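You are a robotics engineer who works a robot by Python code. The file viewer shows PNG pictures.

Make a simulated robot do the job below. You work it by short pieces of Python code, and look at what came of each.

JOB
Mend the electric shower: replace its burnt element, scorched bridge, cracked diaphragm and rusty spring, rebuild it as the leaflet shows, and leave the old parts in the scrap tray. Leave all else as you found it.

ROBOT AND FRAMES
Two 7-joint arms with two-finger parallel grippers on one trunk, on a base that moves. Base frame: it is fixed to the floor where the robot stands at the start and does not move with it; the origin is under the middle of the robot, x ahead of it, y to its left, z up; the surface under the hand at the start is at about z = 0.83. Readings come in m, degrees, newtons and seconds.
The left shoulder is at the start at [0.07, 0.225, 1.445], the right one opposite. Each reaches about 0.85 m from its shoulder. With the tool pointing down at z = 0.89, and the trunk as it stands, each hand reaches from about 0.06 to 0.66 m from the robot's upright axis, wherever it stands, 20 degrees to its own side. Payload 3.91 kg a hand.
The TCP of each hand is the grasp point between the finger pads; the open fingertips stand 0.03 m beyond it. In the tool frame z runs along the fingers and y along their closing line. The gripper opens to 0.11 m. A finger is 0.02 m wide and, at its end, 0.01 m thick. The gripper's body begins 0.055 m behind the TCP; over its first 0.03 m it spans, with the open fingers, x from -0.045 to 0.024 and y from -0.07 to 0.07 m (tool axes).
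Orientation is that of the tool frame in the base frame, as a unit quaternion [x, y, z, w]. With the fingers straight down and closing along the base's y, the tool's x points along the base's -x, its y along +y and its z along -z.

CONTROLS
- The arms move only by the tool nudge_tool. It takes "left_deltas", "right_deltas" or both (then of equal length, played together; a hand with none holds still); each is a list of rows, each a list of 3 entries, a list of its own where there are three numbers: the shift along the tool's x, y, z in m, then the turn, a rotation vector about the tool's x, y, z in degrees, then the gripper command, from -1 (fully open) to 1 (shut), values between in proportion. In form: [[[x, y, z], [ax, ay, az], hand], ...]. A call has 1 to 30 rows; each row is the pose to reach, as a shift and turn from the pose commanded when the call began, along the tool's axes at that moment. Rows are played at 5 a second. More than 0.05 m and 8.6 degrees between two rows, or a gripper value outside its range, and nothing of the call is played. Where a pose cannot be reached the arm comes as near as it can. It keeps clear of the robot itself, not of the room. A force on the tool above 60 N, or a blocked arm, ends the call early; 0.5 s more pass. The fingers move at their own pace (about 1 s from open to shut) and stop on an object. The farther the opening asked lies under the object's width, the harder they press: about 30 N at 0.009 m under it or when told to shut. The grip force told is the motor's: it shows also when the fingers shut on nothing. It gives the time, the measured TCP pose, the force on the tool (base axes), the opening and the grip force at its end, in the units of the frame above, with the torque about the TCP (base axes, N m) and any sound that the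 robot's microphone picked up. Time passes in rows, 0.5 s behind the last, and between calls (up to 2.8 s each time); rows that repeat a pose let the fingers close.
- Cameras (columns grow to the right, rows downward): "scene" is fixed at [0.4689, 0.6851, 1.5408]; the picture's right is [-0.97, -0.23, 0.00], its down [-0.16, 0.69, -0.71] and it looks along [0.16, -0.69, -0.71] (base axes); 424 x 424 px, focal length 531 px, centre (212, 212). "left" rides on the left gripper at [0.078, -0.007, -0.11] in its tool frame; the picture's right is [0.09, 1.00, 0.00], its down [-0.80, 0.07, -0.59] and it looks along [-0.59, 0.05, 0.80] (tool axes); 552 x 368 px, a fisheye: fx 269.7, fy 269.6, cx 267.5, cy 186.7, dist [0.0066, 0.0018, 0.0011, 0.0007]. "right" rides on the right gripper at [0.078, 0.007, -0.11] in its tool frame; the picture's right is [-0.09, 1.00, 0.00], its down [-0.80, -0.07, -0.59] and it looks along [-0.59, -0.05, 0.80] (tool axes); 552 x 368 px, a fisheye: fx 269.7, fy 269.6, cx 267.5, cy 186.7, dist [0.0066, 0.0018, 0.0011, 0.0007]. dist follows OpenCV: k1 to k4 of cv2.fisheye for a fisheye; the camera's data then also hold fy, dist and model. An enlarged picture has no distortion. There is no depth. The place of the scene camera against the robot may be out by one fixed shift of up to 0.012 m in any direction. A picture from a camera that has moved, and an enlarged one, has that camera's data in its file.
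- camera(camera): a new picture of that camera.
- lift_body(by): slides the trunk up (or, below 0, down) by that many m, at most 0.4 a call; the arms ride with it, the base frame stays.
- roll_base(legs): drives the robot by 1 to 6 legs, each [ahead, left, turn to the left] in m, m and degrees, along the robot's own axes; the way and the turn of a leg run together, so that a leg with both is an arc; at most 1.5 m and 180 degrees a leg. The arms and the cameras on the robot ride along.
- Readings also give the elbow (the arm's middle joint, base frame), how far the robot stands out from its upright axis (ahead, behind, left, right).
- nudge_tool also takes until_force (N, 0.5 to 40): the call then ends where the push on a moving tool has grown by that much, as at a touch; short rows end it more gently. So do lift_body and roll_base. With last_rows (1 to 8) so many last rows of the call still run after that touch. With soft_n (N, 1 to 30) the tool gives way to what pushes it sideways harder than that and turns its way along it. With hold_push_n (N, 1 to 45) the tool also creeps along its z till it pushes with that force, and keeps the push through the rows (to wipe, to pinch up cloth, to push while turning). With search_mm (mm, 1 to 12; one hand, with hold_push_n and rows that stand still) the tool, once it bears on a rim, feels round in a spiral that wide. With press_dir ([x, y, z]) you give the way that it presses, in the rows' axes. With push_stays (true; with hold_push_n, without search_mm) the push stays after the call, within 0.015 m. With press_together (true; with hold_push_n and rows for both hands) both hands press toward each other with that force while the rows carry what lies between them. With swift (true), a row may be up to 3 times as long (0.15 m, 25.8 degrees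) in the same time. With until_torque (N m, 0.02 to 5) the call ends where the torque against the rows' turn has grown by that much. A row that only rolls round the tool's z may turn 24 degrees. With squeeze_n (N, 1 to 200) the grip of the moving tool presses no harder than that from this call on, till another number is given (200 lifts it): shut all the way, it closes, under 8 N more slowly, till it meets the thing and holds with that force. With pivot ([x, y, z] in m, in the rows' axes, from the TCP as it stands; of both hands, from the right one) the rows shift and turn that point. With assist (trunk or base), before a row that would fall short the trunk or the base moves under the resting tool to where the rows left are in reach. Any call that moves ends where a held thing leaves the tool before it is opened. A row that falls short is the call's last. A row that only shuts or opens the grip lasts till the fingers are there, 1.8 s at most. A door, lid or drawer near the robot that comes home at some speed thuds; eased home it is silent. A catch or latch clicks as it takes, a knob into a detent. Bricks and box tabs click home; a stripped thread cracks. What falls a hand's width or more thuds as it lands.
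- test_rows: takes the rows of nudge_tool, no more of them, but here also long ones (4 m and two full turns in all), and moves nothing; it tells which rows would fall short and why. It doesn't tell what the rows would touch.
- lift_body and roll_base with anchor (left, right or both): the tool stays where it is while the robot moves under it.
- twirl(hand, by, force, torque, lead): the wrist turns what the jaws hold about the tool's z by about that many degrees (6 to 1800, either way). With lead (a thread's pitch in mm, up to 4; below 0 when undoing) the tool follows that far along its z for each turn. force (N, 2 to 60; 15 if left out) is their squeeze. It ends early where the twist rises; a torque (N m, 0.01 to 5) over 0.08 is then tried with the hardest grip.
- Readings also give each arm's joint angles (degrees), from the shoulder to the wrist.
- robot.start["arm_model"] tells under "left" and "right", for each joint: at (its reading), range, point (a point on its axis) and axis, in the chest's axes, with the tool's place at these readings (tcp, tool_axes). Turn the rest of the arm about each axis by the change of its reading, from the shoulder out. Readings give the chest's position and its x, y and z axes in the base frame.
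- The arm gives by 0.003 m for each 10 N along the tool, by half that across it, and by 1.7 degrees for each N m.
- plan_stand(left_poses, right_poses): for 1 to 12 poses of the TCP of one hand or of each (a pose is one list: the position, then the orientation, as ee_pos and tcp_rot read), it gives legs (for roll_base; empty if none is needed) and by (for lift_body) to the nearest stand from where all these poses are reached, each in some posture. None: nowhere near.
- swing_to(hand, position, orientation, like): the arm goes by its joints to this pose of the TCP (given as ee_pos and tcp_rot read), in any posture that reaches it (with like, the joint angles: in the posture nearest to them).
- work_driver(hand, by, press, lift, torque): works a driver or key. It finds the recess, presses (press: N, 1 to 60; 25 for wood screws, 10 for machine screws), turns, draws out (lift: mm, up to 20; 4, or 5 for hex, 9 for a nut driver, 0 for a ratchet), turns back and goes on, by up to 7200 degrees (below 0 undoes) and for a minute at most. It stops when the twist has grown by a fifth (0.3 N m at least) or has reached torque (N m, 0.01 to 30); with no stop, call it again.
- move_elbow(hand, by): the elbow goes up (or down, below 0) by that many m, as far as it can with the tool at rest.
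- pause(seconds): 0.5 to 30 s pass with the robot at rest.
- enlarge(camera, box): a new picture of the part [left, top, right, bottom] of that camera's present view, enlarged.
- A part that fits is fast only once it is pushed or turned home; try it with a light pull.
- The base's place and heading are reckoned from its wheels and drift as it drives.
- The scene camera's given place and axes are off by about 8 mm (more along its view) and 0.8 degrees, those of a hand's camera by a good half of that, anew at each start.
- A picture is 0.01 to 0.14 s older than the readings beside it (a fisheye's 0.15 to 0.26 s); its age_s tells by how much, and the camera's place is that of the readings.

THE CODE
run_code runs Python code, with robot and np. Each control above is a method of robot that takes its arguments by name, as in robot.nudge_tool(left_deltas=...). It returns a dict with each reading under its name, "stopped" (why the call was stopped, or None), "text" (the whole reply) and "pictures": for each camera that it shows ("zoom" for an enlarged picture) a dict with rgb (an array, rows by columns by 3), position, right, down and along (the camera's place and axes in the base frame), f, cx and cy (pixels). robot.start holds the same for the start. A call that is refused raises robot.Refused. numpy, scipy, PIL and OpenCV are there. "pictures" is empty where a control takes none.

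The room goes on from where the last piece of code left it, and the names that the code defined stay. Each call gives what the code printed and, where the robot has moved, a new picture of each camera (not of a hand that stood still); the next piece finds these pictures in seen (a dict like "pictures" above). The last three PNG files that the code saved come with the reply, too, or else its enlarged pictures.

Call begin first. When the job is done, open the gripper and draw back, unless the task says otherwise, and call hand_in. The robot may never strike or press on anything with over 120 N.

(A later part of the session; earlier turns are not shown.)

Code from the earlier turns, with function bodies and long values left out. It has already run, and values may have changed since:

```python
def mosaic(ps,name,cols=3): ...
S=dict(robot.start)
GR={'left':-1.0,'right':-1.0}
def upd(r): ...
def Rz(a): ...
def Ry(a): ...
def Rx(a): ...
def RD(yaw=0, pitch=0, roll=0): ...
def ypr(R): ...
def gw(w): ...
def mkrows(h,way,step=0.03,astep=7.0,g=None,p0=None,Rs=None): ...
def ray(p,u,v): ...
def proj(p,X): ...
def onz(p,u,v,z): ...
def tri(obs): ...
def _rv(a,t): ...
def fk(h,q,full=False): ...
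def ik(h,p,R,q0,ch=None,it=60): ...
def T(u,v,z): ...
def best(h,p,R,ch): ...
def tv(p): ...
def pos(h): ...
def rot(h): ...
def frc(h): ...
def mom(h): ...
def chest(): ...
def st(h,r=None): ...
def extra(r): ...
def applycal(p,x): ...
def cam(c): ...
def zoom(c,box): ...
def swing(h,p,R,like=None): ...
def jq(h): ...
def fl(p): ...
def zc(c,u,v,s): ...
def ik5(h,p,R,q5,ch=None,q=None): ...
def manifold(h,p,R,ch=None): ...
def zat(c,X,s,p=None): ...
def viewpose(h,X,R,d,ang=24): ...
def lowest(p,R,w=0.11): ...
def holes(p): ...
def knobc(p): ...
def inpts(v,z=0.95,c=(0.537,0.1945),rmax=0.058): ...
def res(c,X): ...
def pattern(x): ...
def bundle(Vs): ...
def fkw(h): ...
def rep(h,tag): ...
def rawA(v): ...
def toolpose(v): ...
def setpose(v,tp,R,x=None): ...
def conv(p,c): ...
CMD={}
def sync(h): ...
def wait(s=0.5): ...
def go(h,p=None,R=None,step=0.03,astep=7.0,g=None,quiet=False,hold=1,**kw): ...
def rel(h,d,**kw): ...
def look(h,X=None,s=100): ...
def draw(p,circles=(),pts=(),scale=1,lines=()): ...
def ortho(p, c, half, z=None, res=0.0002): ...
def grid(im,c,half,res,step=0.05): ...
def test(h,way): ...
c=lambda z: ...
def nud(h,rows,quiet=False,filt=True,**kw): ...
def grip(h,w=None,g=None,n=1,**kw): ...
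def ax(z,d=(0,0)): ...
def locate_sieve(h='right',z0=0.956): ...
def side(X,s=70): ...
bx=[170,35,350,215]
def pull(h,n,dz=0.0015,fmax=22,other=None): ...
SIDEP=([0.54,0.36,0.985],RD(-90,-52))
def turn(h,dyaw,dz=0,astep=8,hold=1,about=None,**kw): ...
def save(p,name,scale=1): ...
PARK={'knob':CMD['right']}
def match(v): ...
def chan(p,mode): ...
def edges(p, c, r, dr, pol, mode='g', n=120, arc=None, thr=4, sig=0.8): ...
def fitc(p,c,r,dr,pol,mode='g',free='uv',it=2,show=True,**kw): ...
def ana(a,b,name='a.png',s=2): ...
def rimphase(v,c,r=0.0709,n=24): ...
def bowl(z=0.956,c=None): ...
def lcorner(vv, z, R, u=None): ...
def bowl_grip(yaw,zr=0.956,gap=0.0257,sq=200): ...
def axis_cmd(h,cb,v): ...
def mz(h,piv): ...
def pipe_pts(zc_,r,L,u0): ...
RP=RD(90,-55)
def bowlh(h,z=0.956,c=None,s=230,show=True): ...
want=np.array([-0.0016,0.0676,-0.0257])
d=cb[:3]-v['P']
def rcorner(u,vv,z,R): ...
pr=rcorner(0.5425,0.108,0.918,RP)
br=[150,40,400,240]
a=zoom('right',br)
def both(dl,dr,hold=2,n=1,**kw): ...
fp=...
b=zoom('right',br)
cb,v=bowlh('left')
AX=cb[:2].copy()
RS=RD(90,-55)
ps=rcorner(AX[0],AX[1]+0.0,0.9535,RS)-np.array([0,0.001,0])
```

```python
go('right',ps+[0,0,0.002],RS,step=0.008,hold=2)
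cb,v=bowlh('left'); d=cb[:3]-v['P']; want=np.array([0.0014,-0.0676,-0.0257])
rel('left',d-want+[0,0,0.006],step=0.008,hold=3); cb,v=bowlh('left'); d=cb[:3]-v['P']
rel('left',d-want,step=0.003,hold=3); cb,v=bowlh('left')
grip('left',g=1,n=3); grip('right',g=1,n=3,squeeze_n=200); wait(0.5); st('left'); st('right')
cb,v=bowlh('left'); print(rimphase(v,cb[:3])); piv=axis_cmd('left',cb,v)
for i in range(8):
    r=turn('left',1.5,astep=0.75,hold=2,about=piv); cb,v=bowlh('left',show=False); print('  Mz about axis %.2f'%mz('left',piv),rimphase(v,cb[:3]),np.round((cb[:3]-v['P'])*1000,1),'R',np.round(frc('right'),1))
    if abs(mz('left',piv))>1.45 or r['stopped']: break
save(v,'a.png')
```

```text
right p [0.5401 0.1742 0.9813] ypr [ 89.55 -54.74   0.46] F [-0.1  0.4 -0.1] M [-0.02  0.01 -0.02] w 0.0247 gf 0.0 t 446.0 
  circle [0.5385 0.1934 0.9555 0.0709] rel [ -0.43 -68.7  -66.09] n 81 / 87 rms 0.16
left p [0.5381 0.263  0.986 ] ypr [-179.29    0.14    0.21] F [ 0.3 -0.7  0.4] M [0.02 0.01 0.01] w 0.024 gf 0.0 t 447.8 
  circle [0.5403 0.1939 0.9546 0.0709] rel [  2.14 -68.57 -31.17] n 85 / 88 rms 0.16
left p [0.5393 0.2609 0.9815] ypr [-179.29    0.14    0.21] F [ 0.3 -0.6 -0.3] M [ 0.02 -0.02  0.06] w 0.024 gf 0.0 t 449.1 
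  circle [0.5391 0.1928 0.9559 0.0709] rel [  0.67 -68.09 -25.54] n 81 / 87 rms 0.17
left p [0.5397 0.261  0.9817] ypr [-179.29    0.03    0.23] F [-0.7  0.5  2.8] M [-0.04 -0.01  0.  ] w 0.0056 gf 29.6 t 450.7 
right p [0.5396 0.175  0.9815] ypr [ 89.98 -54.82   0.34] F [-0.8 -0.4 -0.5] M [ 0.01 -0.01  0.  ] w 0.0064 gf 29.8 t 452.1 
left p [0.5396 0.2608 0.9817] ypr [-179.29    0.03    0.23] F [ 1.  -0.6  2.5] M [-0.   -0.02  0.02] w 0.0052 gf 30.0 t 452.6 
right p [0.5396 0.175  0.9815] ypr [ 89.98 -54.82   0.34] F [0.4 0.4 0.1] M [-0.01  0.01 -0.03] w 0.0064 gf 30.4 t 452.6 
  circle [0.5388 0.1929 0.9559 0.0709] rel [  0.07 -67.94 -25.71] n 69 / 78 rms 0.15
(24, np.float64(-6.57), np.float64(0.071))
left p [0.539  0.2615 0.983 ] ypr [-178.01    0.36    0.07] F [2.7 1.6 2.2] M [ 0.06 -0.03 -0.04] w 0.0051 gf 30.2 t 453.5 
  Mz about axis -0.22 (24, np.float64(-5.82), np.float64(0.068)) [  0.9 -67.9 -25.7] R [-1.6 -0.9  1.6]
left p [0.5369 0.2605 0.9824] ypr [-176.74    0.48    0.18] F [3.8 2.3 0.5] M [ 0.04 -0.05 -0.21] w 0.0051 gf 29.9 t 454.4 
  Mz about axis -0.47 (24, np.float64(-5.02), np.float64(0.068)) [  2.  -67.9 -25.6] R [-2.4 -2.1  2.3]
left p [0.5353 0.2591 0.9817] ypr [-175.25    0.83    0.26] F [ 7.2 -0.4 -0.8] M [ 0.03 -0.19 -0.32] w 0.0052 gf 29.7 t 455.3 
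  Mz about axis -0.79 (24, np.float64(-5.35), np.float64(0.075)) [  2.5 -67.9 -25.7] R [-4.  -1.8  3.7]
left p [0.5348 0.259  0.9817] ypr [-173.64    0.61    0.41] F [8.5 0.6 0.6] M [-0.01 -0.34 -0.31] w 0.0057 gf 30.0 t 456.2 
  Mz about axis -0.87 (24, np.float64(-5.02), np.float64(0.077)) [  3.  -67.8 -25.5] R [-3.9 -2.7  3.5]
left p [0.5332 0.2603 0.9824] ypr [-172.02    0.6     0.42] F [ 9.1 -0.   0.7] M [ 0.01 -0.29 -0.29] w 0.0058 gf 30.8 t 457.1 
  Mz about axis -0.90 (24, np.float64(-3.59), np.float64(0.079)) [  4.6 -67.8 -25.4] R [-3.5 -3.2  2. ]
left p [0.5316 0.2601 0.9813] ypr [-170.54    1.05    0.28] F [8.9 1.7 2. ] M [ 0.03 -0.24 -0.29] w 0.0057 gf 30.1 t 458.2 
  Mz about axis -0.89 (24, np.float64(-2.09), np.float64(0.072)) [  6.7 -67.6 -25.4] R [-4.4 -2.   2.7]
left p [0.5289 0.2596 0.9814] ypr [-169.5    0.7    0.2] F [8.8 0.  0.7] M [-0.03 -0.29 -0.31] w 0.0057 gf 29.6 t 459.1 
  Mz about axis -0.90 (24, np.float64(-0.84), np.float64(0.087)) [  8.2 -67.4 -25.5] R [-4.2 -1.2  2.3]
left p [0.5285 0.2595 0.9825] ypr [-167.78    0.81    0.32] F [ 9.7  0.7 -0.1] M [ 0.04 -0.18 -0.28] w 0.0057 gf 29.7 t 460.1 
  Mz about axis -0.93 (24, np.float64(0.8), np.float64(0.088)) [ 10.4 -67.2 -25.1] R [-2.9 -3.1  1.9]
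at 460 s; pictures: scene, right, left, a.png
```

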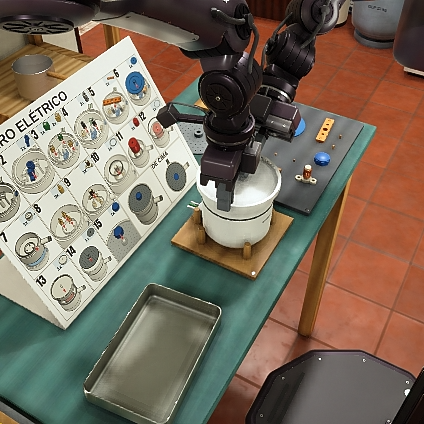

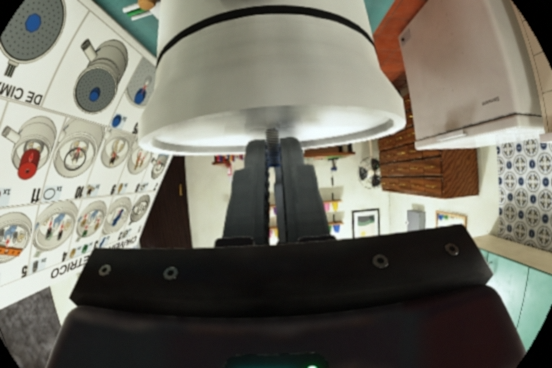

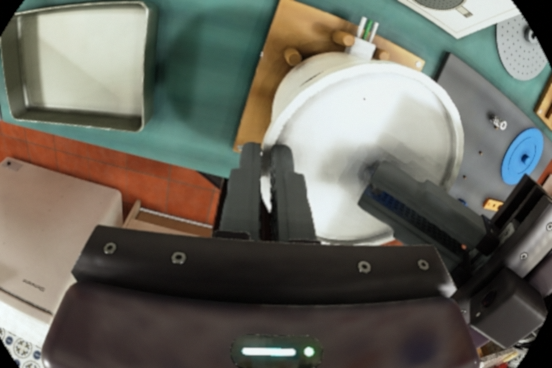

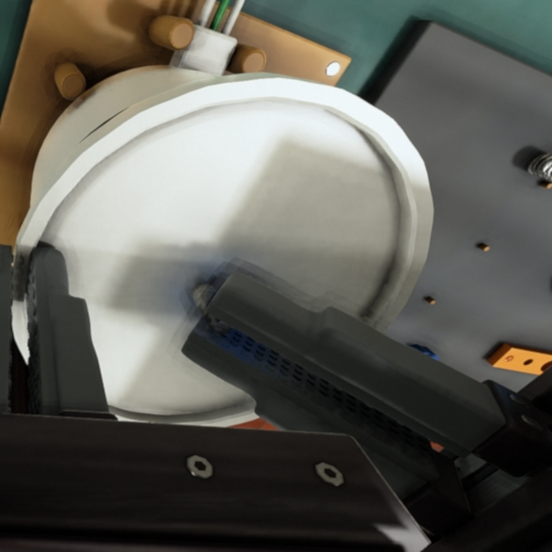

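```python
for i in range(8):
    r=turn('left',5,astep=1.25,hold=2,about=piv); cb,v=bowlh('left',show=False); print('  Mz about axis %.2f'%mz('left',piv),rimphase(v,cb[:3]),np.round(cb[:3],4),'R',np.round(frc('right'),1),pos('right'))
    if abs(mz('left',piv))>1.4 or r['stopped'] or abs(mz('left',piv))<0.15: break
mosaic([v,fl(zoom('right',[140,0,400,200]))],'a.png',2)
```

```text
left p [0.5202 0.257  0.9815] ypr [-162.62    0.57    0.24] F [6.7 1.7 2.1] M [ 0.06 -0.27 -0.28] w 0.0054 gf 29.8 t 461.3 
  Mz about axis -0.74 (24, np.float64(7.1), np.float64(0.086)) [0.5378 0.1915 0.9567] R [-2.3 -3.7  2.5] [0.5383 0.1731 0.9803]
left p [0.5153 0.2561 0.982 ] ypr [-157.57    0.55    0.38] F [6.3 0.2 1.2] M [ 0.   -0.19 -0.14] w 0.0052 gf 30.2 t 462.6 
  Mz about axis -0.54 (24, np.float64(-1.92), np.float64(0.084)) [0.5388 0.1923 0.9563] R [-3.3 -2.1  2.1] [0.5383 0.1731 0.9804]
left p [0.5086 0.2531 0.9825] ypr [-152.18    0.31    0.38] F [3.7 1.6 1.6] M [ 0.11 -0.19 -0.09] w 0.0052 gf 30.0 t 463.9 
  Mz about axis -0.36 (24, np.float64(3.89), np.float64(0.064)) [0.539  0.192  0.9565] R [-2.8 -1.6  1.9] [0.5385 0.1732 0.9803]
left p [0.5031 0.25   0.9809] ypr [-147.2     0.19    0.26] F [ 2.8 -1.4  0.9] M [-0.03 -0.06  0.  ] w 0.0052 gf 30.3 t 465.2 
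  Mz about axis -0.11 (24, np.float64(-6.21), np.float64(0.081)) [0.539  0.1921 0.956 ] R [-2.1 -1.2  1.9] [0.5386 0.1734 0.9804]
at 465 s; pictures: scene, left, a.png
```

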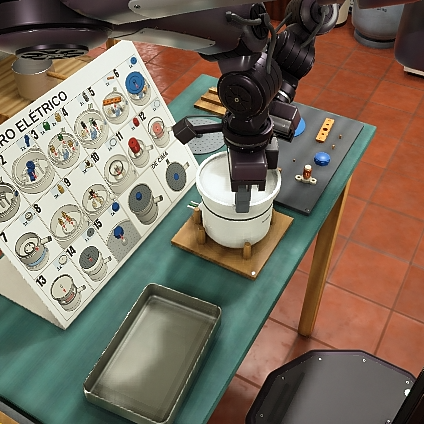

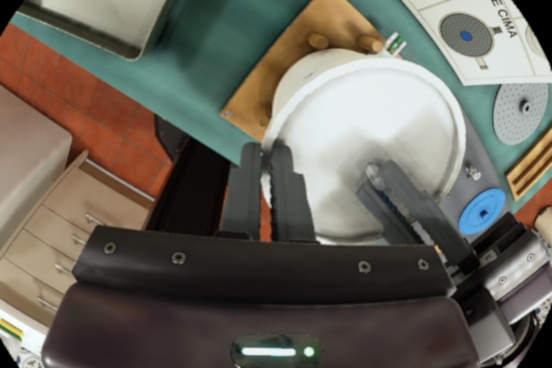

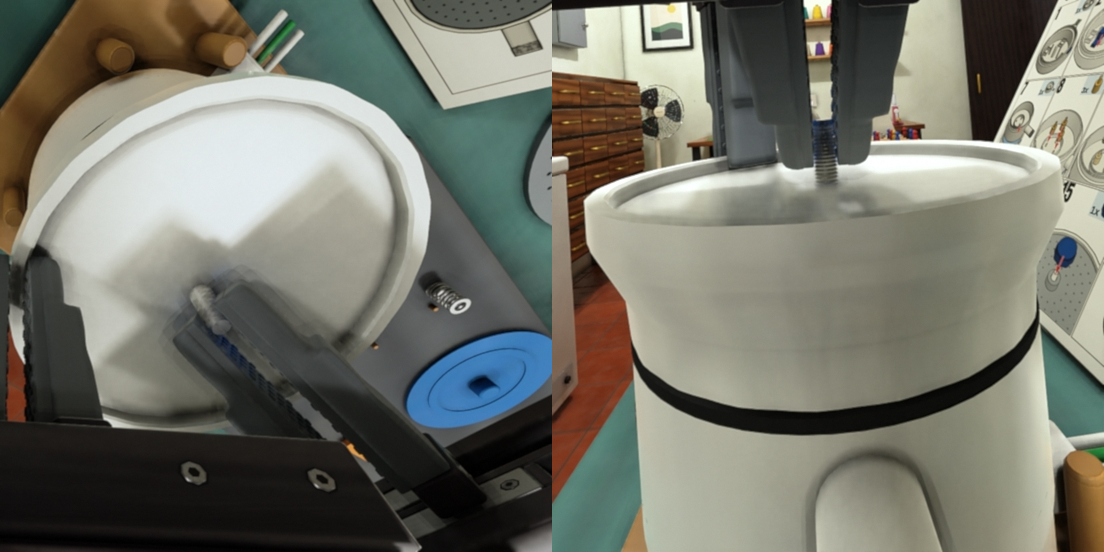

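```python
grip('left',w=0.024,n=3); grip('right',w=0.025,n=3)
rel('left',[0,0,0.05],step=0.015); rel('right',[0,-0.01,0.04],step=0.015)
go('left',[0.52,0.36,1.04],RD(-100,0),g=-1); go('left',*SIDEP,hold=2); jq('left')
go('right',ax(1.03),RD(30),hold=3); jq('right')
cb,v=bowlh('right'); print(rimphase(v,cb[:3])); AX=cb[:2].copy(); d=cb[:3]-v['P']
rel('right',d+[0,0,0.032],step=0.01,hold=3); cb,v=bowlh('right'); d=cb[:3]-v['P']
rel('right',d+[0,0,0.0265],step=0.003,hold=3); grip('right',g=1,n=3); cb,v=bowlh('right'); print(rimphase(v,cb[:3]))
G0=side(ax(0.917,(0,0.06)),46); ims=[fl(G0)]
for k in range(3):
    r=turn('right',50,0.0003,astep=5); cb,v=bowlh('right'); print(rimphase(v,cb[:3])); ims.append(fl(side(ax(0.917,(0,0.06)),46)))
mosaic(ims,'a.png',2)
```

```text
left p [0.5033 0.2514 0.9818] ypr [-147.32   -0.26    0.19] F [ 0.2 -1.   0.5] M [ 0.03 -0.02 -0.01] w 0.0244 gf 0.0 t 466.4 
right p [0.5396 0.1737 0.9805] ypr [ 90.32 -54.75  -0.12] F [ 0.1  1.6 -0.9] M [-0.02  0.    0.01] w 0.0253 gf 0.0 t 467.6 
left p [0.5021 0.2506 1.0308] ypr [-147.32   -0.26    0.19] F [-0.   0.4 -0.3] M [ 0.03  0.01 -0.04] w 0.0244 gf 0.0 t 469.0 
right p [0.5405 0.1634 1.0216] ypr [ 90.23 -54.86  -0.15] F [-0.5 -0.2  1.1] M [0.01 0.02 0.01] w 0.0253 gf 0.0 t 470.1 
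left p [0.522  0.3588 1.0399] ypr [-99.83  -0.16   0.04] F [ 0.8 -1.   0. ] M [-0.02 -0.06  0.  ] w 0.1098 gf 0.0 t 472.5 
left p [0.5389 0.3598 0.9867] ypr [-90.31 -51.9    0.25] F [-0.4  0.5  0.2] M [-0.04  0.04  0.01] w 0.1098 gf 0.0 t 474.6 
left q [63.5, 68.2, -117.8, 103.4, -14.7, 25.9, 29.8] elbow [0.3879 0.6824 1.3816]
right p [0.5408 0.1935 1.028 ] ypr [29.89 -0.24  0.09] F [0.5 0.1 0.7] M [ 0.   -0.01  0.02] w 0.0253 gf 0.1 t 478.7 
right q [73.0, 12.6, -102.5, 101.9, -77.4, -19.9, 148.8] elbow [ 0.5544 -0.0861  1.3548]
  circle [0.5408 0.1934 0.9543 0.0709] rel [  1.03  -0.67 -73.93] n 91 / 93 rms 0.14
(24, np.float64(-6.0), np.float64(0.074))
right p [0.5407 0.1921 0.9886] ypr [29.89 -0.24  0.09] F [0.1 0.7 0.2] M [0.02 0.03 0.04] w 0.0253 gf 0.0 t 480.4 
  circle [0.5403 0.1932 0.9573 0.0709] rel [ -1.14   1.17 -32.39] n 85 / 85 rms 0.15
right p [0.5378 0.1938 0.9826] ypr [29.89 -0.24  0.09] F [-0.1  0.6 -0.4] M [-0.03  0.   -0.01] w 0.0253 gf 0.1 t 481.7 
right p [0.5394 0.1934 0.9817] ypr [29.89 -0.11 -0.01] F [-0.1  0.2 -0.5] M [-0.01  0.02  0.  ] w 0.0065 gf 29.9 t 483.1 
  circle [0.5406 0.1935 0.9562 0.0709] rel [  1.07   0.42 -25.3 ] n 68 / 72 rms 0.15
(24, np.float64(-5.81), np.float64(0.088))
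right p [0.5399 0.1935 0.9818] ypr [80.17  0.26  0.02] F [-0.8  1.1  0.1] M [ 0.03  0.02 -0.08] w 0.0065 gf 29.9 t 485.5 
  circle [0.5399 0.1947 0.9566 0.0709] rel [  0.29   0.74 -25.4 ] n 75 / 80 rms 0.13
(24, np.float64(-4.34), np.float64(0.076))
right p [0.5394 0.1934 0.982 ] ypr [129.99  -0.03   0.16] F [ 1.6 -0.6 -0.2] M [ 0.02 -0.03 -0.04] w 0.0064 gf 30.0 t 488.2 
  circle [0.5392 0.1945 0.957  0.0709] rel [ -0.47   0.84 -25.33] n 79 / 84 rms 0.15
(24, np.float64(-5.56), np.float64(0.086))
right p [0.5392 0.1935 0.9834] ypr [-179.87   -0.31    0.27] F [-0.2  2.4 -1.8] M [ 0.15 -0.02 -0.01] w 0.0064 gf 29.9 t 491.2 
  circle [0.5388 0.1934 0.9576 0.0709] rel [ -0.02  -0.01 -25.54] n 86 / 87 rms 0.15
(24, np.float64(-0.32), np.float64(0.091))
at 491 s; pictures: scene, right, left, a.png
```

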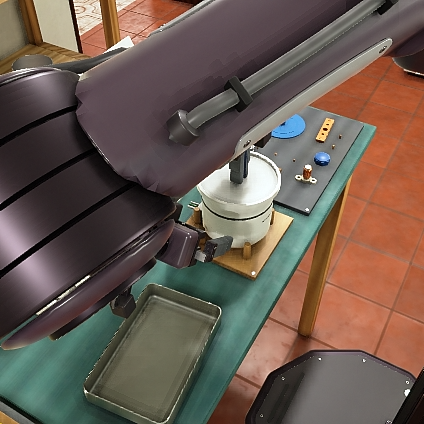

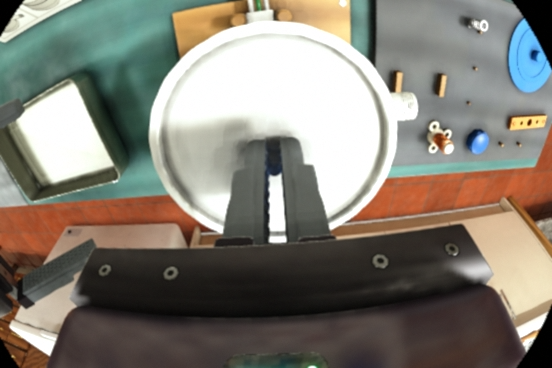

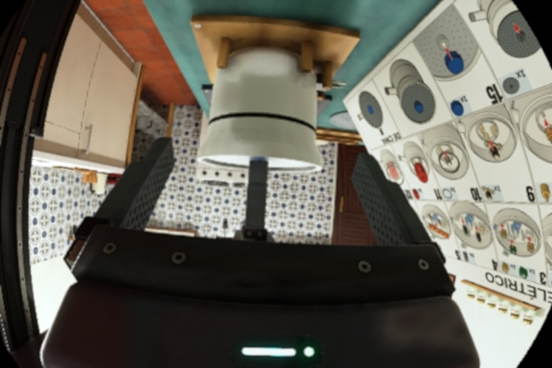

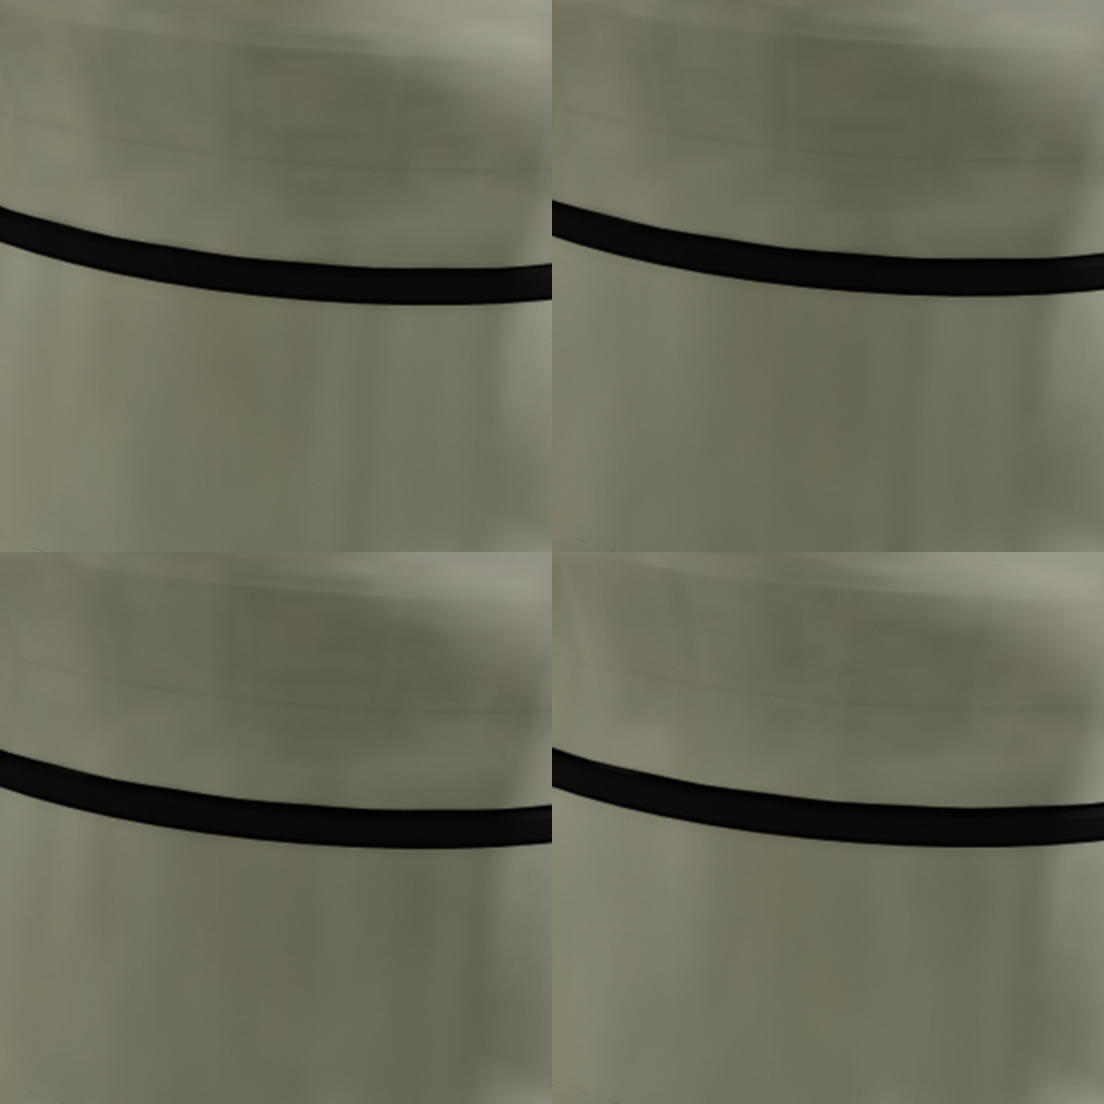

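```python
def gap(show=False):
    p=side(ax(0.917,(0,0.06)),46); g=p['rgb'].astype(float).mean(2)[:,250:300].mean(1)
    lo=g.min(); hi=np.median(g); w=np.clip((hi*0.8-g)/(hi*0.8-lo*1.3),0,1); k=np.argmin(g)
    dist=(ax(0.917,(0,0.0615))-p['position'])@p['along']
    return round(float((w[max(0,k-70):k+70]>0.5).sum()/p['f']*dist*1000),2),p
print(gap()[0])
for k in range(4):
    r=turn('right',40,0.0002,astep=5); cb,v=bowlh('right'); g_,p=gap(); print(rimphase(v,cb[:3]),'gap',g_)
jq('right'); save(fl(p),'a.png')
```

```text
4.63
right p [0.5394 0.1937 0.985 ] ypr [-139.99   -0.72    0.08] F [-1.1 -0.  -0.6] M [ 0.08 -0.01 -0.06] w 0.0064 gf 30.2 t 493.1 
  circle [0.539  0.1937 0.9587 0.0709] rel [ -0.48  -0.27 -25.63] n 80 / 88 rms 0.19
(24, np.float64(-4.78), np.float64(0.09)) gap 4.75
right p [0.5393 0.1933 0.9852] ypr [-100.09   -0.63    0.15] F [-0.3  0.8 -0.5] M [ 0.   -0.05 -0.1 ] w 0.0064 gf 29.8 t 495.0 
  circle [0.5391 0.1936 0.9587 0.0709] rel [ -0.31  -0.32 -25.97] n 82 / 84 rms 0.17
(24, np.float64(4.91), np.float64(0.083)) gap 4.73
right p [0.5392 0.1938 0.9855] ypr [-59.78  -0.73  -0.01] F [ 1.2 -1.5 -3.9] M [-0.08 -0.12 -0.05] w 0.0064 gf 30.2 t 497.2 
  circle [0.5391 0.1929 0.9591 0.0709] rel [ -0.06  -0.63 -26.36] n 84 / 86 rms 0.18
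(24, np.float64(-1.54), np.float64(0.079)) gap 4.86
right p [0.5392 0.1933 0.983 ] ypr [-19.89  -0.22   0.07] F [-0.1 -0.5  2.5] M [ 0.01 -0.05 -0.1 ] w 0.0064 gf 29.6 t 499.2 
  circle [0.5402 0.1934 0.9567 0.0709] rel [  1.32  -0.69 -26.54] n 75 / 79 rms 0.14
(24, np.float64(-6.79), np.float64(0.084)) gap 4.96
right q [92.3, -1.7, -132.1, 100.8, -48.1, -5.2, -150.6] elbow [ 0.5725 -0.0145  1.4408]
at 499 s; pictures: scene, right, a.png
```

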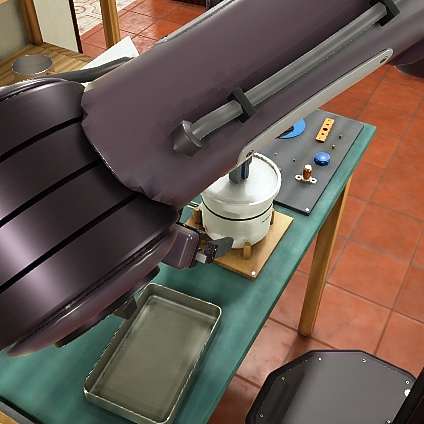

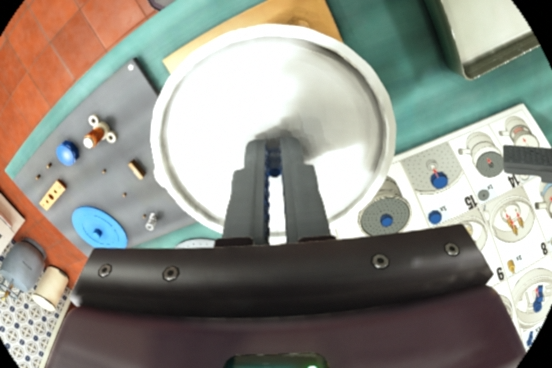

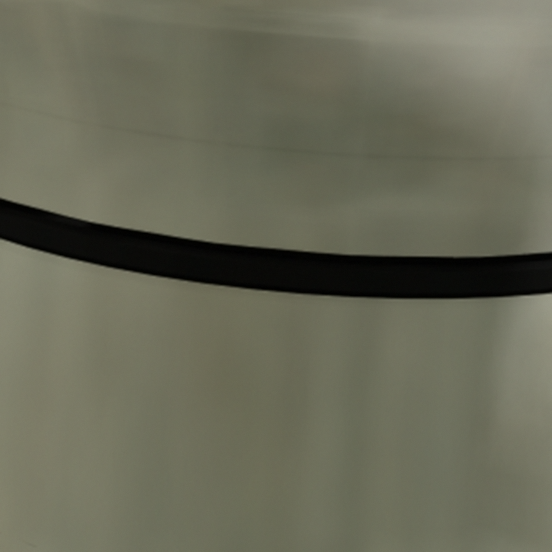

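```python
r=upd(robot.twirl(hand='right',by=-1080,force=30,lead=-1.0)); extra(r); st('right'); jq('right'); sync('right')
g_,p=gap(); print('gap',g_); mosaic([fl(p),fl(zoom('left',bx))],'a.png',2)
```

```text
>> fingers rolled: -204.0 | strokes: 4 | stopped: it turns too hard, or the strokes slip, at about 0.12 N m
right p [0.538  0.1931 0.9856] ypr [-161.82   -0.      0.11] F [-0.4  0.1  0.2] M [0.02 0.01 0.03] w 0.0133 gf 0.0 t 532.0 STOP it turns too hard, or the strokes slip, at about 0.12 N m
right q [68.3, 12.1, -104.3, 96.6, -73.5, -23.4, -24.7] elbow [ 0.5486 -0.0848  1.3281]
gap 4.96
at 532 s; pictures: scene, right, a.png
```

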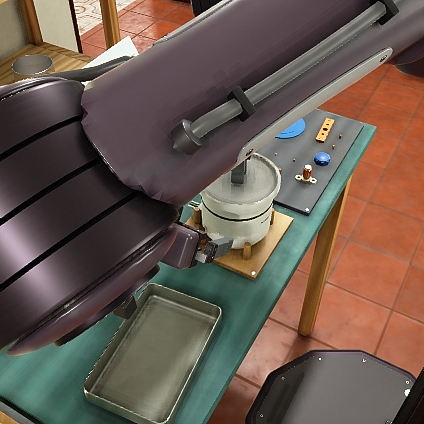

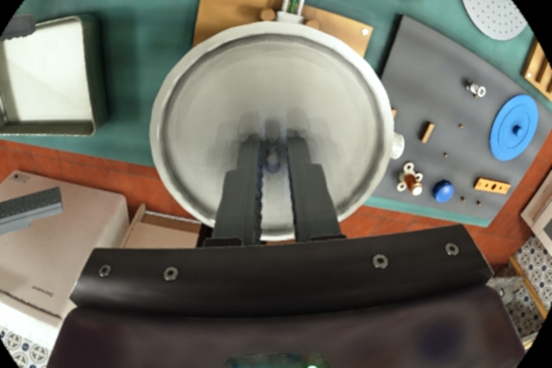

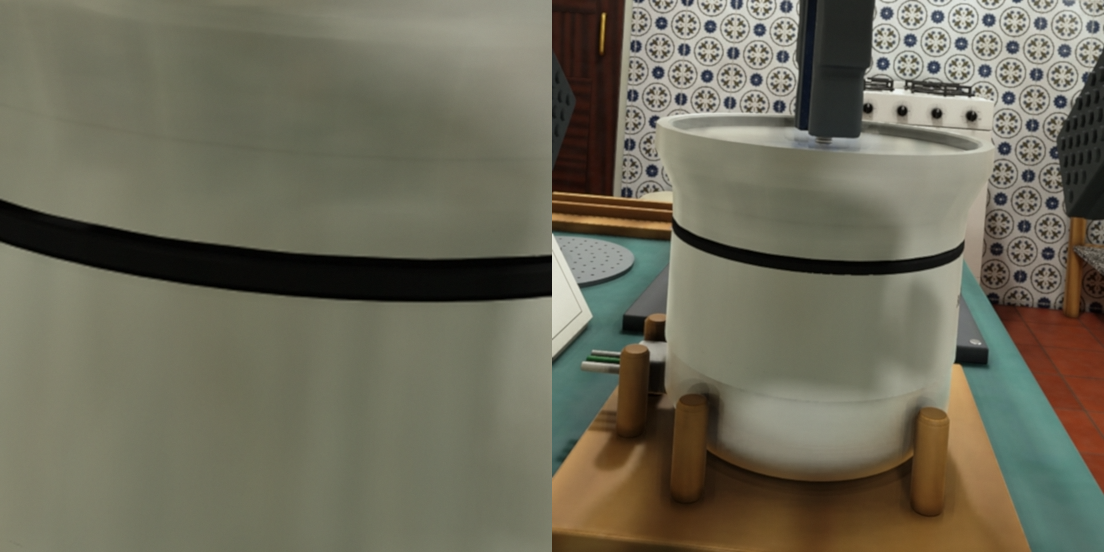

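```python
GR['right']=gw(0.0133)
rel('right',[0,0,0.03],step=0.01); y=ypr(CMD['right'][1])[0]%360; turn('right',30-y,astep=16)
ZR=0.957
def bowl_take(yaw0,first=False):
    global AX,ZR
    cb,v=bowlh('right',ZR,show=False); AX=cb[:2].copy(); ph=rimphase(v,cb[:3])[1]
    yaw=yaw0+((ph+7.5-yaw0+7.5)%15-7.5); R=RD(yaw); off=R[:,1]*0.0336; d=cb[:3]-v['P']
    if first:
        go('right',CMD['right'][0]+[d[0],d[1],0]+off,R,g=gw(0.09),hold=2,quiet=True,squeeze_n=200)
        cb,v=bowlh('right',ZR,show=False); d=cb[:3]-v['P']
    go('right',CMD['right'][0]+d+off+[0,0,0.029],R,step=0.006,hold=3,quiet=True)
    cb,v=bowlh('right',ZR,show=False); d=cb[:3]-v['P']
    rel('right',d+off+[0,0,0.0258],step=0.003,hold=2,quiet=True)
    grip('right',g=1,n=3); cb,v=bowlh('right',ZR); print('  phase',ph,'yaw',yaw); ZR=cb[2]
    return axis_cmd('right',cb,v)
def liftcheck(h='right',dz=0.004):
    rel(h,[0,0,dz],step=0.002,hold=3,quiet=True); f=frc(h)[2]; g_,p=gap(); print('  lift check Fz %.1f gap %.2f'%(f,g_)); return f,g_
piv=bowl_take(30,True)
for k in range(3):
    r=turn('right',100,0.0003,astep=6,about=piv); print('  Mz %.2f'%mz('right',piv),'gap',gap()[0])
    if r['stopped'] or 'out of reach' in r['text']: break
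jq('right'); cb,v=bowlh('right',ZR)
f,g_=liftcheck(); save(fl(zoom('left',bx)),'a.png')
```

```text
right p [0.5395 0.1938 1.0167] ypr [-161.82    0.11    0.12] F [1.  0.3 0.2] M [-0.02 -0.04 -0.02] w 0.0133 gf 0.2 t 533.0 
right p [0.5382 0.1934 1.0159] ypr [30.14  0.    0.  ] F [-0.4 -0.   0.4] M [-0.02  0.   -0.01] w 0.0133 gf 0.1 t 535.8 
right p [0.5264 0.2249 0.9828] ypr [23.68 -0.32 -0.37] F [1.5 0.  1.8] M [-0.02 -0.06  0.03] w 0.0724 gf 29.9 t 541.4 
  circle [0.5402 0.1942 0.9577 0.0709] rel [ 13.32 -30.74 -26.18] n 77 / 89 rms 0.18
  phase 0.99 yaw 23.490000000000002
right p [0.5113 0.176  0.9841] ypr [123.98  -0.07  -0.09] F [-2.7  0.7  1.9] M [ 0.08  0.18 -0.02] w 0.0724 gf 29.9 t 545.2 
  Mz -0.09 gap 5.62
right p [0.5634 0.1696 0.9846] ypr [-136.12    0.19   -0.31] F [-3.5  0.1  5.7] M [ 0.16  0.23 -0.02] w 0.0724 gf 29.9 t 549.3 
  Mz -0.10 gap 6.1
right p [0.5617 0.2211 0.9845] ypr [-36.1    0.21  -0.1 ] F [-0.6 -2.2  6.1] M [-0.15  0.22 -0.06] w 0.0724 gf 29.6 t 553.0 
  Mz -0.09 gap 6.68
right q [89.4, -4.2, -128.9, 92.6, -51.1, -2.2, -138.0] elbow [ 0.5694 -0.0001  1.429 ]
  circle [0.541  0.1935 0.9587 0.0709] rel [-19.85 -26.98 -26.17] n 85 / 96 rms 0.18
  lift check Fz -5.0 gap 6.68
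at 554 s; pictures: scene, right, a.png
```

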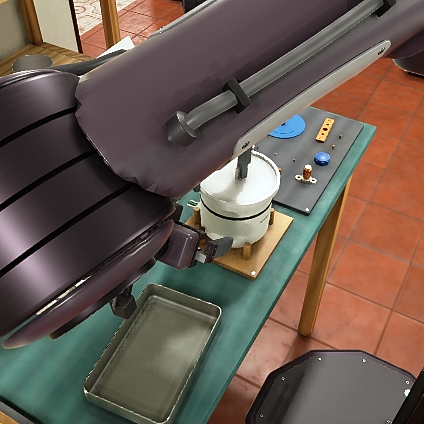

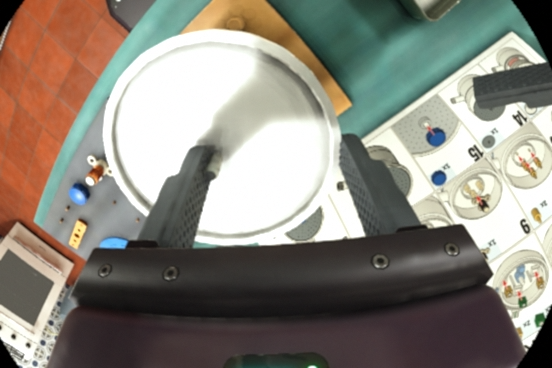

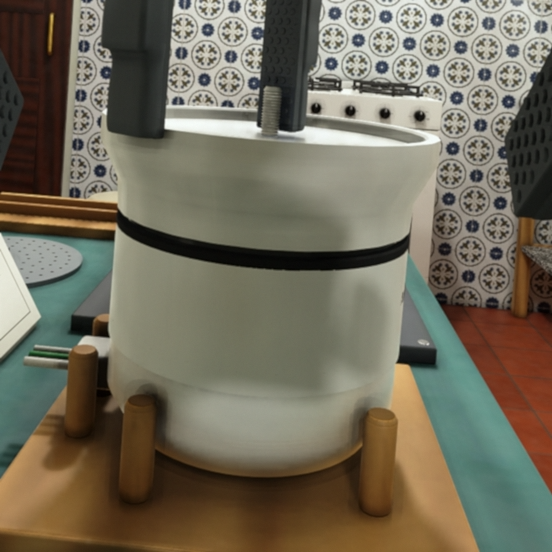

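```python
def bowl_release(piv,back_to=35):
    grip('right',w=0.09,n=3); rel('right',[0,0,0.008],hold=0,quiet=True)
    y=ypr(CMD['right'][1])[0]%360; turn('right',back_to-y,astep=8,about=piv,hold=2)
rel('right',[0,0,-0.0025],hold=2)
bowl_release(piv)
piv=bowl_take(35)
for k in range(3):
    r=turn('right',100,0.00055,astep=6,about=piv); print('  Mz %.2f'%mz('right',piv),'gap',gap()[0])
    if r['stopped'] or 'out of reach' in r['text']: break
cb,v=bowlh('right',ZR+0.002); ZR=cb[2]
f,g_=liftcheck(); save(fl(zoom('left',bx)),'a.png')
```

```text
right p [0.5612 0.222  0.9864] ypr [-36.31  -0.16   0.2 ] F [-0.3 -0.4 -0.9] M [-0.04 -0.03  0.  ] w 0.0724 gf 29.7 t 554.7 
right p [0.5598 0.2213 0.9855] ypr [-36.31  -0.21   0.1 ] F [-0.5  0.1  0.5] M [ 0.02 -0.05 -0.01] w 0.09 gf 0.0 t 555.9 
right p [0.5215 0.2228 0.9937] ypr [34.87  0.02 -0.11] F [-0.4  0.7  1.4] M [-0.01 -0.01  0.02] w 0.09 gf 0.1 t 564.9 
right p [0.5202 0.221  0.9842] ypr [38.37 -0.27  0.18] F [ 1.3 -0.2  2.1] M [ 0.02 -0.04  0.01] w 0.0723 gf 30.0 t 568.1 
  circle [0.5422 0.1949 0.9588 0.0709] rel [ 21.49 -25.69 -25.88] n 73 / 88 rms 0.19
  phase 0.78 yaw 38.28
right p [0.5188 0.1711 0.9858] ypr [138.51  -0.29   0.42] F [-2.2 -2.3  1.3] M [-0.17  0.21 -0.08] w 0.0723 gf 29.8 t 571.9 
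  Mz -0.08 gap 7.25
right p [0.571  0.1789 0.986 ] ypr [-121.29    0.11    0.04] F [-0.5 -1.1  1.9] M [-0.04 -0.08  0.01] w 0.0723 gf 30.2 t 575.9 
  Mz -0.03 gap 7.71
right p [0.5532 0.2268 0.9855] ypr [-21.7    0.18  -0.18] F [-0.8 -0.6 -1. ] M [-0.03  0.02 -0.02] w 0.0723 gf 29.7 t 579.6 
  Mz -0.00 gap 7.13
  circle [0.5415 0.1952 0.9605 0.0709] rel [-11.66 -31.89 -25.72] n 74 / 94 rms 0.18
  lift check Fz -0.6 gap 6.07
at 581 s; pictures: scene, right, a.png
```

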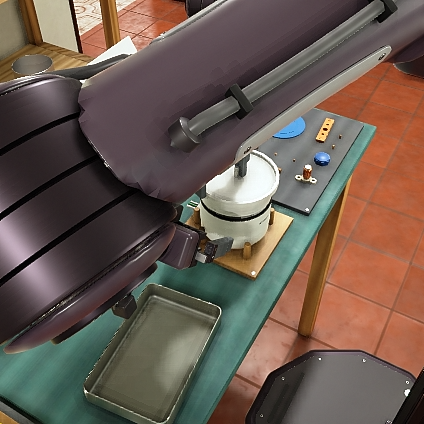

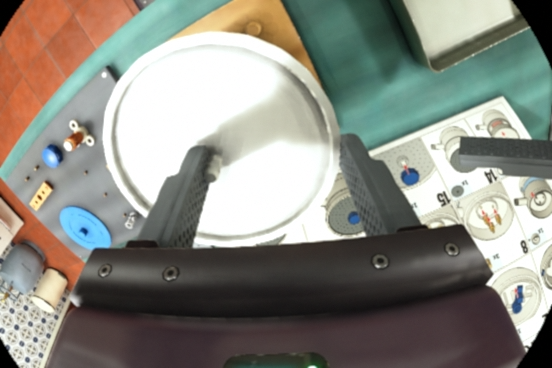

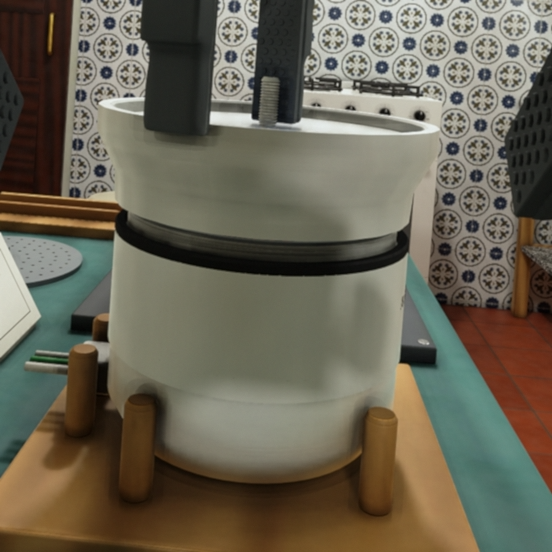

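```python
rel('right',[0,0,-0.004],step=0.002,hold=2)
grip('right',w=0.09,n=3); rel('right',[0,0,0.028],step=0.01,quiet=True)
y=ypr(CMD['right'][1])[0]%360; turn('right',90-y,astep=8,about=piv,hold=1)
go('right',ax(CMD['right'][0][2]),RD(90),g=gw(0.025),hold=3)
cb,v=bowlh('right',ZR); d=cb[:3]-v['P']; rel('right',d+[0,0,0.032],step=0.01,hold=3); cb,v=bowlh('right',ZR); d=cb[:3]-v['P']
rel('right',d+[0,0,0.0268],step=0.003,hold=3); grip('right',g=1,n=3); cb,v=bowlh('right',ZR); print(rimphase(v,cb[:3])); BOWL_IN=cb[:3]-v['P']; BOWL_REST=cb[:3].copy()
pull('right',4,dz=0.002,fmax=3.5); a=zoom('left',bx)
if frc('right')[2]>-3:
    rel('right',[0,0,0.02],step=0.004,hold=2); b=zoom('left',bx); mosaic([fl(a),fl(b)],'a.png',2)
```

```text
right p [0.5542 0.2281 0.9856] ypr [-21.7    0.04   0.11] F [-1.4 -1.4 -0.2] M [-0.01  0.06  0.01] w 0.0723 gf 29.9 t 581.5 
right p [0.5545 0.2287 0.986 ] ypr [-21.7    0.04   0.11] F [0.8 0.5 0.2] M [0.03 0.03 0.02] w 0.0904 gf 0.1 t 582.7 
right p [0.5075 0.1955 1.0144] ypr [89.9   0.18  0.14] F [-0.3  0.2  0.3] M [0.02 0.02 0.02] w 0.0904 gf 0.0 t 590.9 
right p [0.5419 0.1953 1.0134] ypr [89.9  -0.07  0.09] F [ 0.2 -0.6 -0.3] M [ 0.   -0.01  0.01] w 0.0249 gf 0.1 t 592.0 
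  circle [0.5411 0.1975 0.9597 0.0709] rel [ -0.43   2.4  -53.76] n 97 / 98 rms 0.16
right p [0.5428 0.1972 0.9904] ypr [89.9  -0.07  0.09] F [-0.2 -0.7  1. ] M [ 0.    0.02 -0.01] w 0.0249 gf 0.0 t 593.3 
  circle [0.5417 0.1976 0.9593 0.0709] rel [ -1.06   0.03 -31.47] n 80 / 84 rms 0.12
right p [0.5408 0.1984 0.986 ] ypr [89.9  -0.07  0.09] F [ 0.1  0.1 -0.2] M [-0.03 -0.03  0.05] w 0.0249 gf 0.1 t 594.4 
right p [0.5412 0.198  0.9864] ypr [89.9  -0.07  0.09] F [ 0.3 -0.5  2.7] M [-0.01 -0.09  0.  ] w 0.0062 gf 29.9 t 595.6 
  circle [0.5412 0.1974 0.9598 0.0709] rel [  0.2   -0.45 -27.32] n 83 / 88 rms 0.13
(24, np.float64(1.33), np.float64(0.078))
0 z 0.9890 F [-0.5  0.2 -2. ] M [-0.06 -0.03  0.  ] w 0.0062 
1 z 0.9914 F [ 1.6 -0.5 -0.5] M [ 0.   -0.05  0.01] w 0.0062 
2 z 0.9931 F [ 0.3  0.4 -1.2] M [ 0.   -0.01  0.03] w 0.0062 
3 z 0.9963 F [-0.7 -0.7 -0.8] M [-0.01 -0.02 -0.03] w 0.0062 
right p [0.5401 0.1991 1.016 ] ypr [89.9  -0.05  0.25] F [ 0.5  0.2 -0.9] M [ 0.03 -0.    0.  ] w 0.0062 gf 30.3 t 600.3
at 600 s; pictures: scene, right, a.png
```

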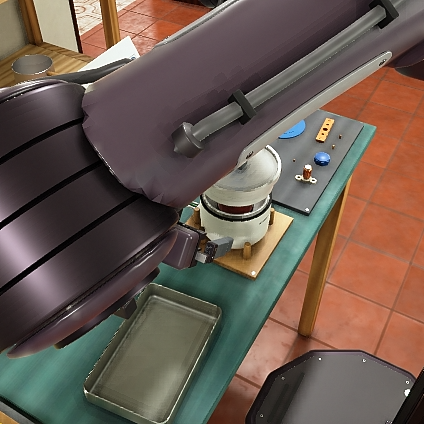

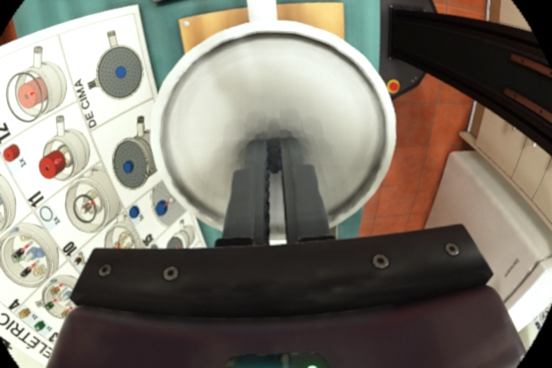

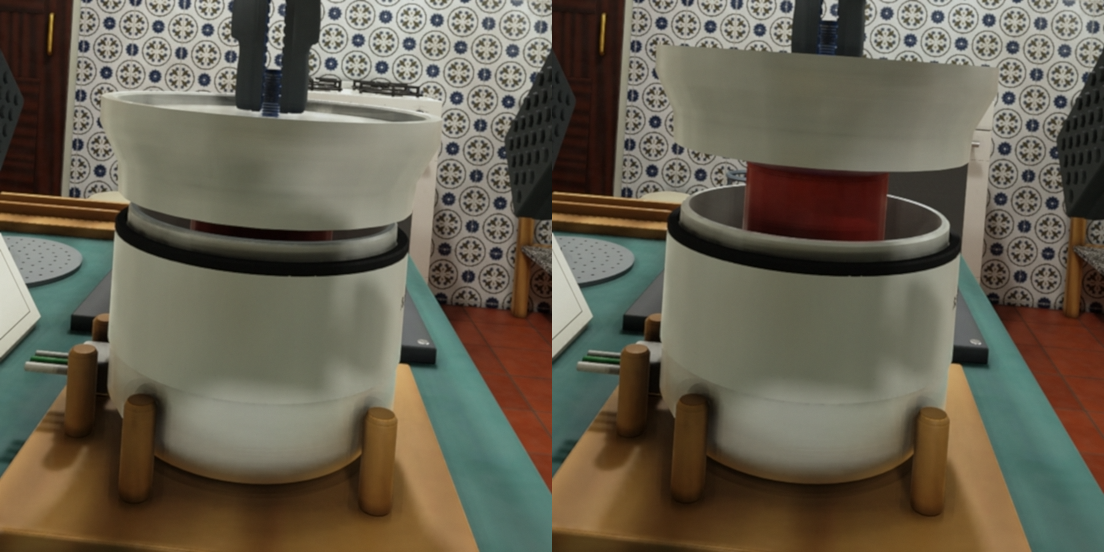

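```python
rel('right',[0,0,0.028],step=0.007,hold=1); a=zoom('left',bx)
go('right',[0.55,-0.03,1.04],RD(90),step=0.02); b=zoom('left',bx)
go('right',[0.7443,-0.0196,0.99],RD(90),step=0.02)
go('right',[0.7443,-0.0196,0.915],RD(90),step=0.015,hold=2)
r=go('right',[0.7443,-0.0196,0.885],RD(90),step=0.0015,until_force=3); wait(0.5); st('right')
mosaic([fl(a),fl(b),fl(zat('left',[0.744,-0.02,0.85],60))],'a.png')
```

```text
right p [0.5414 0.1979 1.0444] ypr [89.9  -0.05  0.25] F [-0.1  1.  -0.2] M [0.01 0.02 0.03] w 0.0062 gf 29.9 t 601.5 
right p [ 0.5488 -0.0326  1.0393] ypr [89.9  -0.07 -0.48] F [-0.4 -0.9 -1. ] M [ 0.02 -0.    0.01] w 0.0062 gf 30.2 t 604.5 
right p [ 0.7449 -0.0194  0.9933] ypr [90.31  0.05 -0.25] F [-0.1 -1.3 -1.7] M [ 0.03 -0.03  0.  ] w 0.0062 gf 30.3 t 607.3 
right p [ 0.7449 -0.018   0.9148] ypr [90.06  0.    0.  ] F [ 0.3 -0.1 -0.5] M [0.01 0.01 0.01] w 0.0062 gf 30.1 t 609.8 
  >> stopped in row 19 (right hand): the force on the tool changed by as much as was asked; the commanded pose now lies on the row's line, as far along as the tool got
right p [ 0.7453 -0.0178  0.8905] ypr [90.06  0.    0.  ] F [-0.  -1.  -1.1] M [-0.02 -0.01  0.03] w 0.0062 gf 29.3 t 614.1 STOP stopped in row 19 (right hand): the force on the tool changed by as much as was asked; the commanded pose now lies on the row's line, as far along as the tool got
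right p [ 0.7461 -0.0175  0.8932] ypr [90.06  0.07 -0.09] F [ 0.2  0.9 -1.8] M [-0.02  0.03  0.01] w 0.0062 gf 30.0 t 614.6
at 615 s; pictures: scene, right, a.png
```

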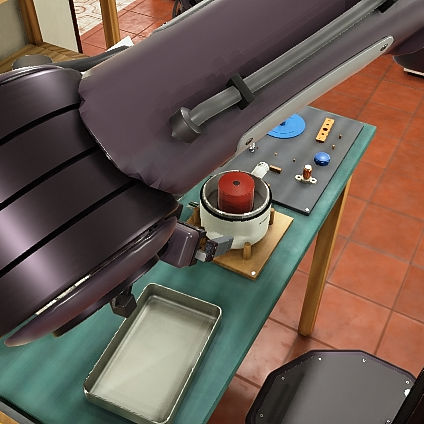

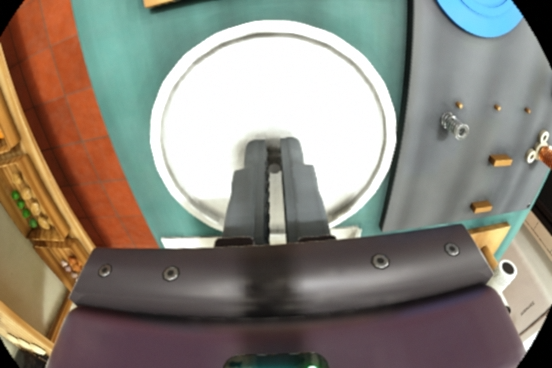

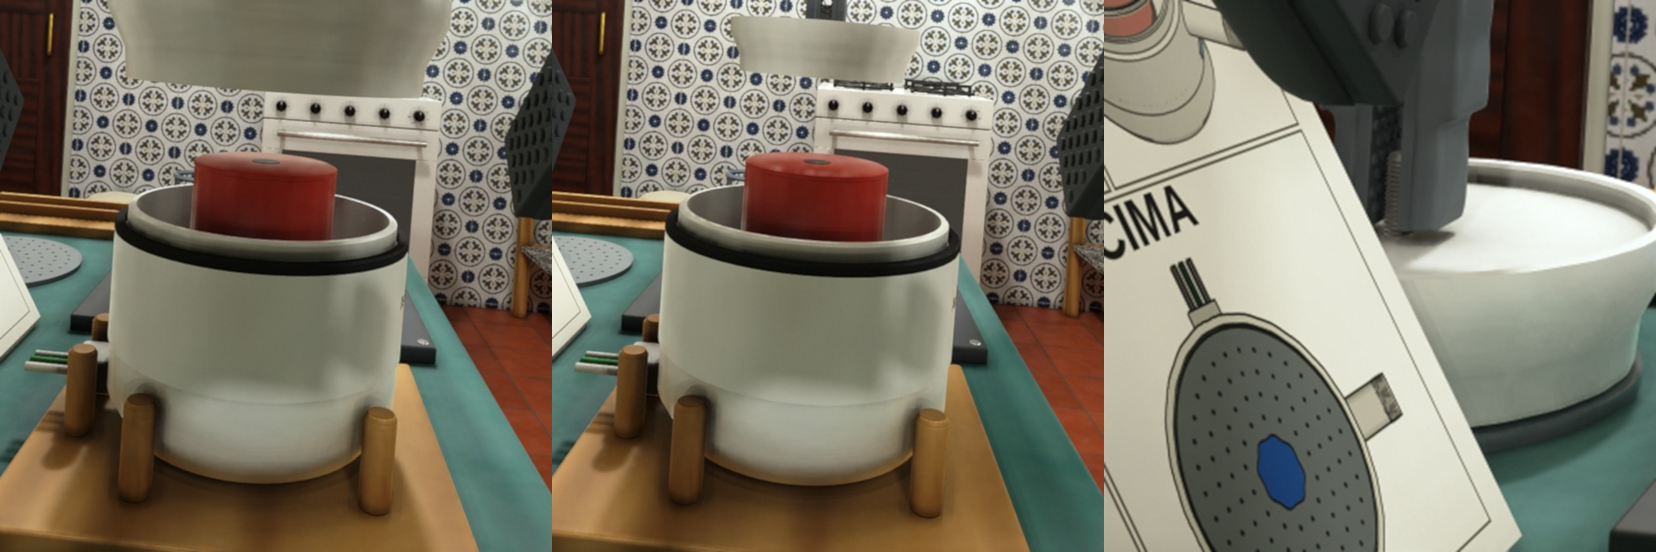

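```python
rel('right',[0,0,-0.0006],hold=2); grip('right',w=0.025,n=3); PARK['bowl']=CMD['right']
rel('right',[0,0,0.035],step=0.012,hold=2); cb,v=bowlh('right',0.866,[0.7455,-0.018]); PARK['bowl_c']=cb[:3].copy()
go('right',[0.745,-0.02,0.99],RD(90)); go('right',[0.55,0.0,1.02],RD(90),g=gw(0.085)); go('right',ax(1.0),RD(90),hold=3)
v=zat('right',ax(0.92),200)
cc=fitc(v,ax(0.946),0.03,0.004,-1,'red',free='uvr',arc=[(0,180)])
save(draw(v,[(cc[:3],cc[3]),(ax(0.927),0.057)],scale=2),'a.png')
s=side(ax(0.93),100); save(fl(dict(rgb=draw(s,[(cc[:3],cc[3]),(ax(0.927),0.057)],scale=1.5))),'b.png')
```

```text
right p [ 0.7463 -0.0176  0.8932] ypr [90.06  0.    0.  ] F [-0.4 -0.1 -0.1] M [-0.02  0.   -0.01] w 0.0064 gf 30.0 t 615.2 
right p [ 0.746  -0.0177  0.8933] ypr [90.06  0.09  0.07] F [0.1 0.3 0.9] M [ 0.01 -0.02 -0.01] w 0.0254 gf 0.0 t 616.6 
right p [ 0.7446 -0.0175  0.9269] ypr [90.06  0.09  0.07] F [ 0.3 -0.5 -0.4] M [-0.02  0.03 -0.02] w 0.0254 gf 0.0 t 617.7 
  circle [ 0.7449 -0.0185  0.8616  0.0709] rel [  0.11  -0.74 -65.97] n 101 / 102 rms 0.13
right p [ 0.7455 -0.021   0.9916] ypr [90.06  0.09  0.07] F [-0.5 -0.8  0.2] M [0.02 0.01 0.  ] w 0.0254 gf 0.0 t 618.9 
right p [ 0.5503 -0.0011  1.0218] ypr [90.06 -0.07  0.09] F [0.4 0.3 0.5] M [ 0.   -0.04 -0.03] w 0.0856 gf 0.1 t 620.9 
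right p [0.5426 0.1965 0.9993] ypr [90.06 -0.07  0.09] F [-1.2 -0.   0.2] M [0.03 0.02 0.01] w 0.0856 gf 0.1 t 622.9 
  circle [0.5412 0.1941 0.946  0.0297] rel [ -0.78  -2.17 -53.28] n 60 / 60 rms 0.04
at 623 s; pictures: scene, right, a.png, b.png
```

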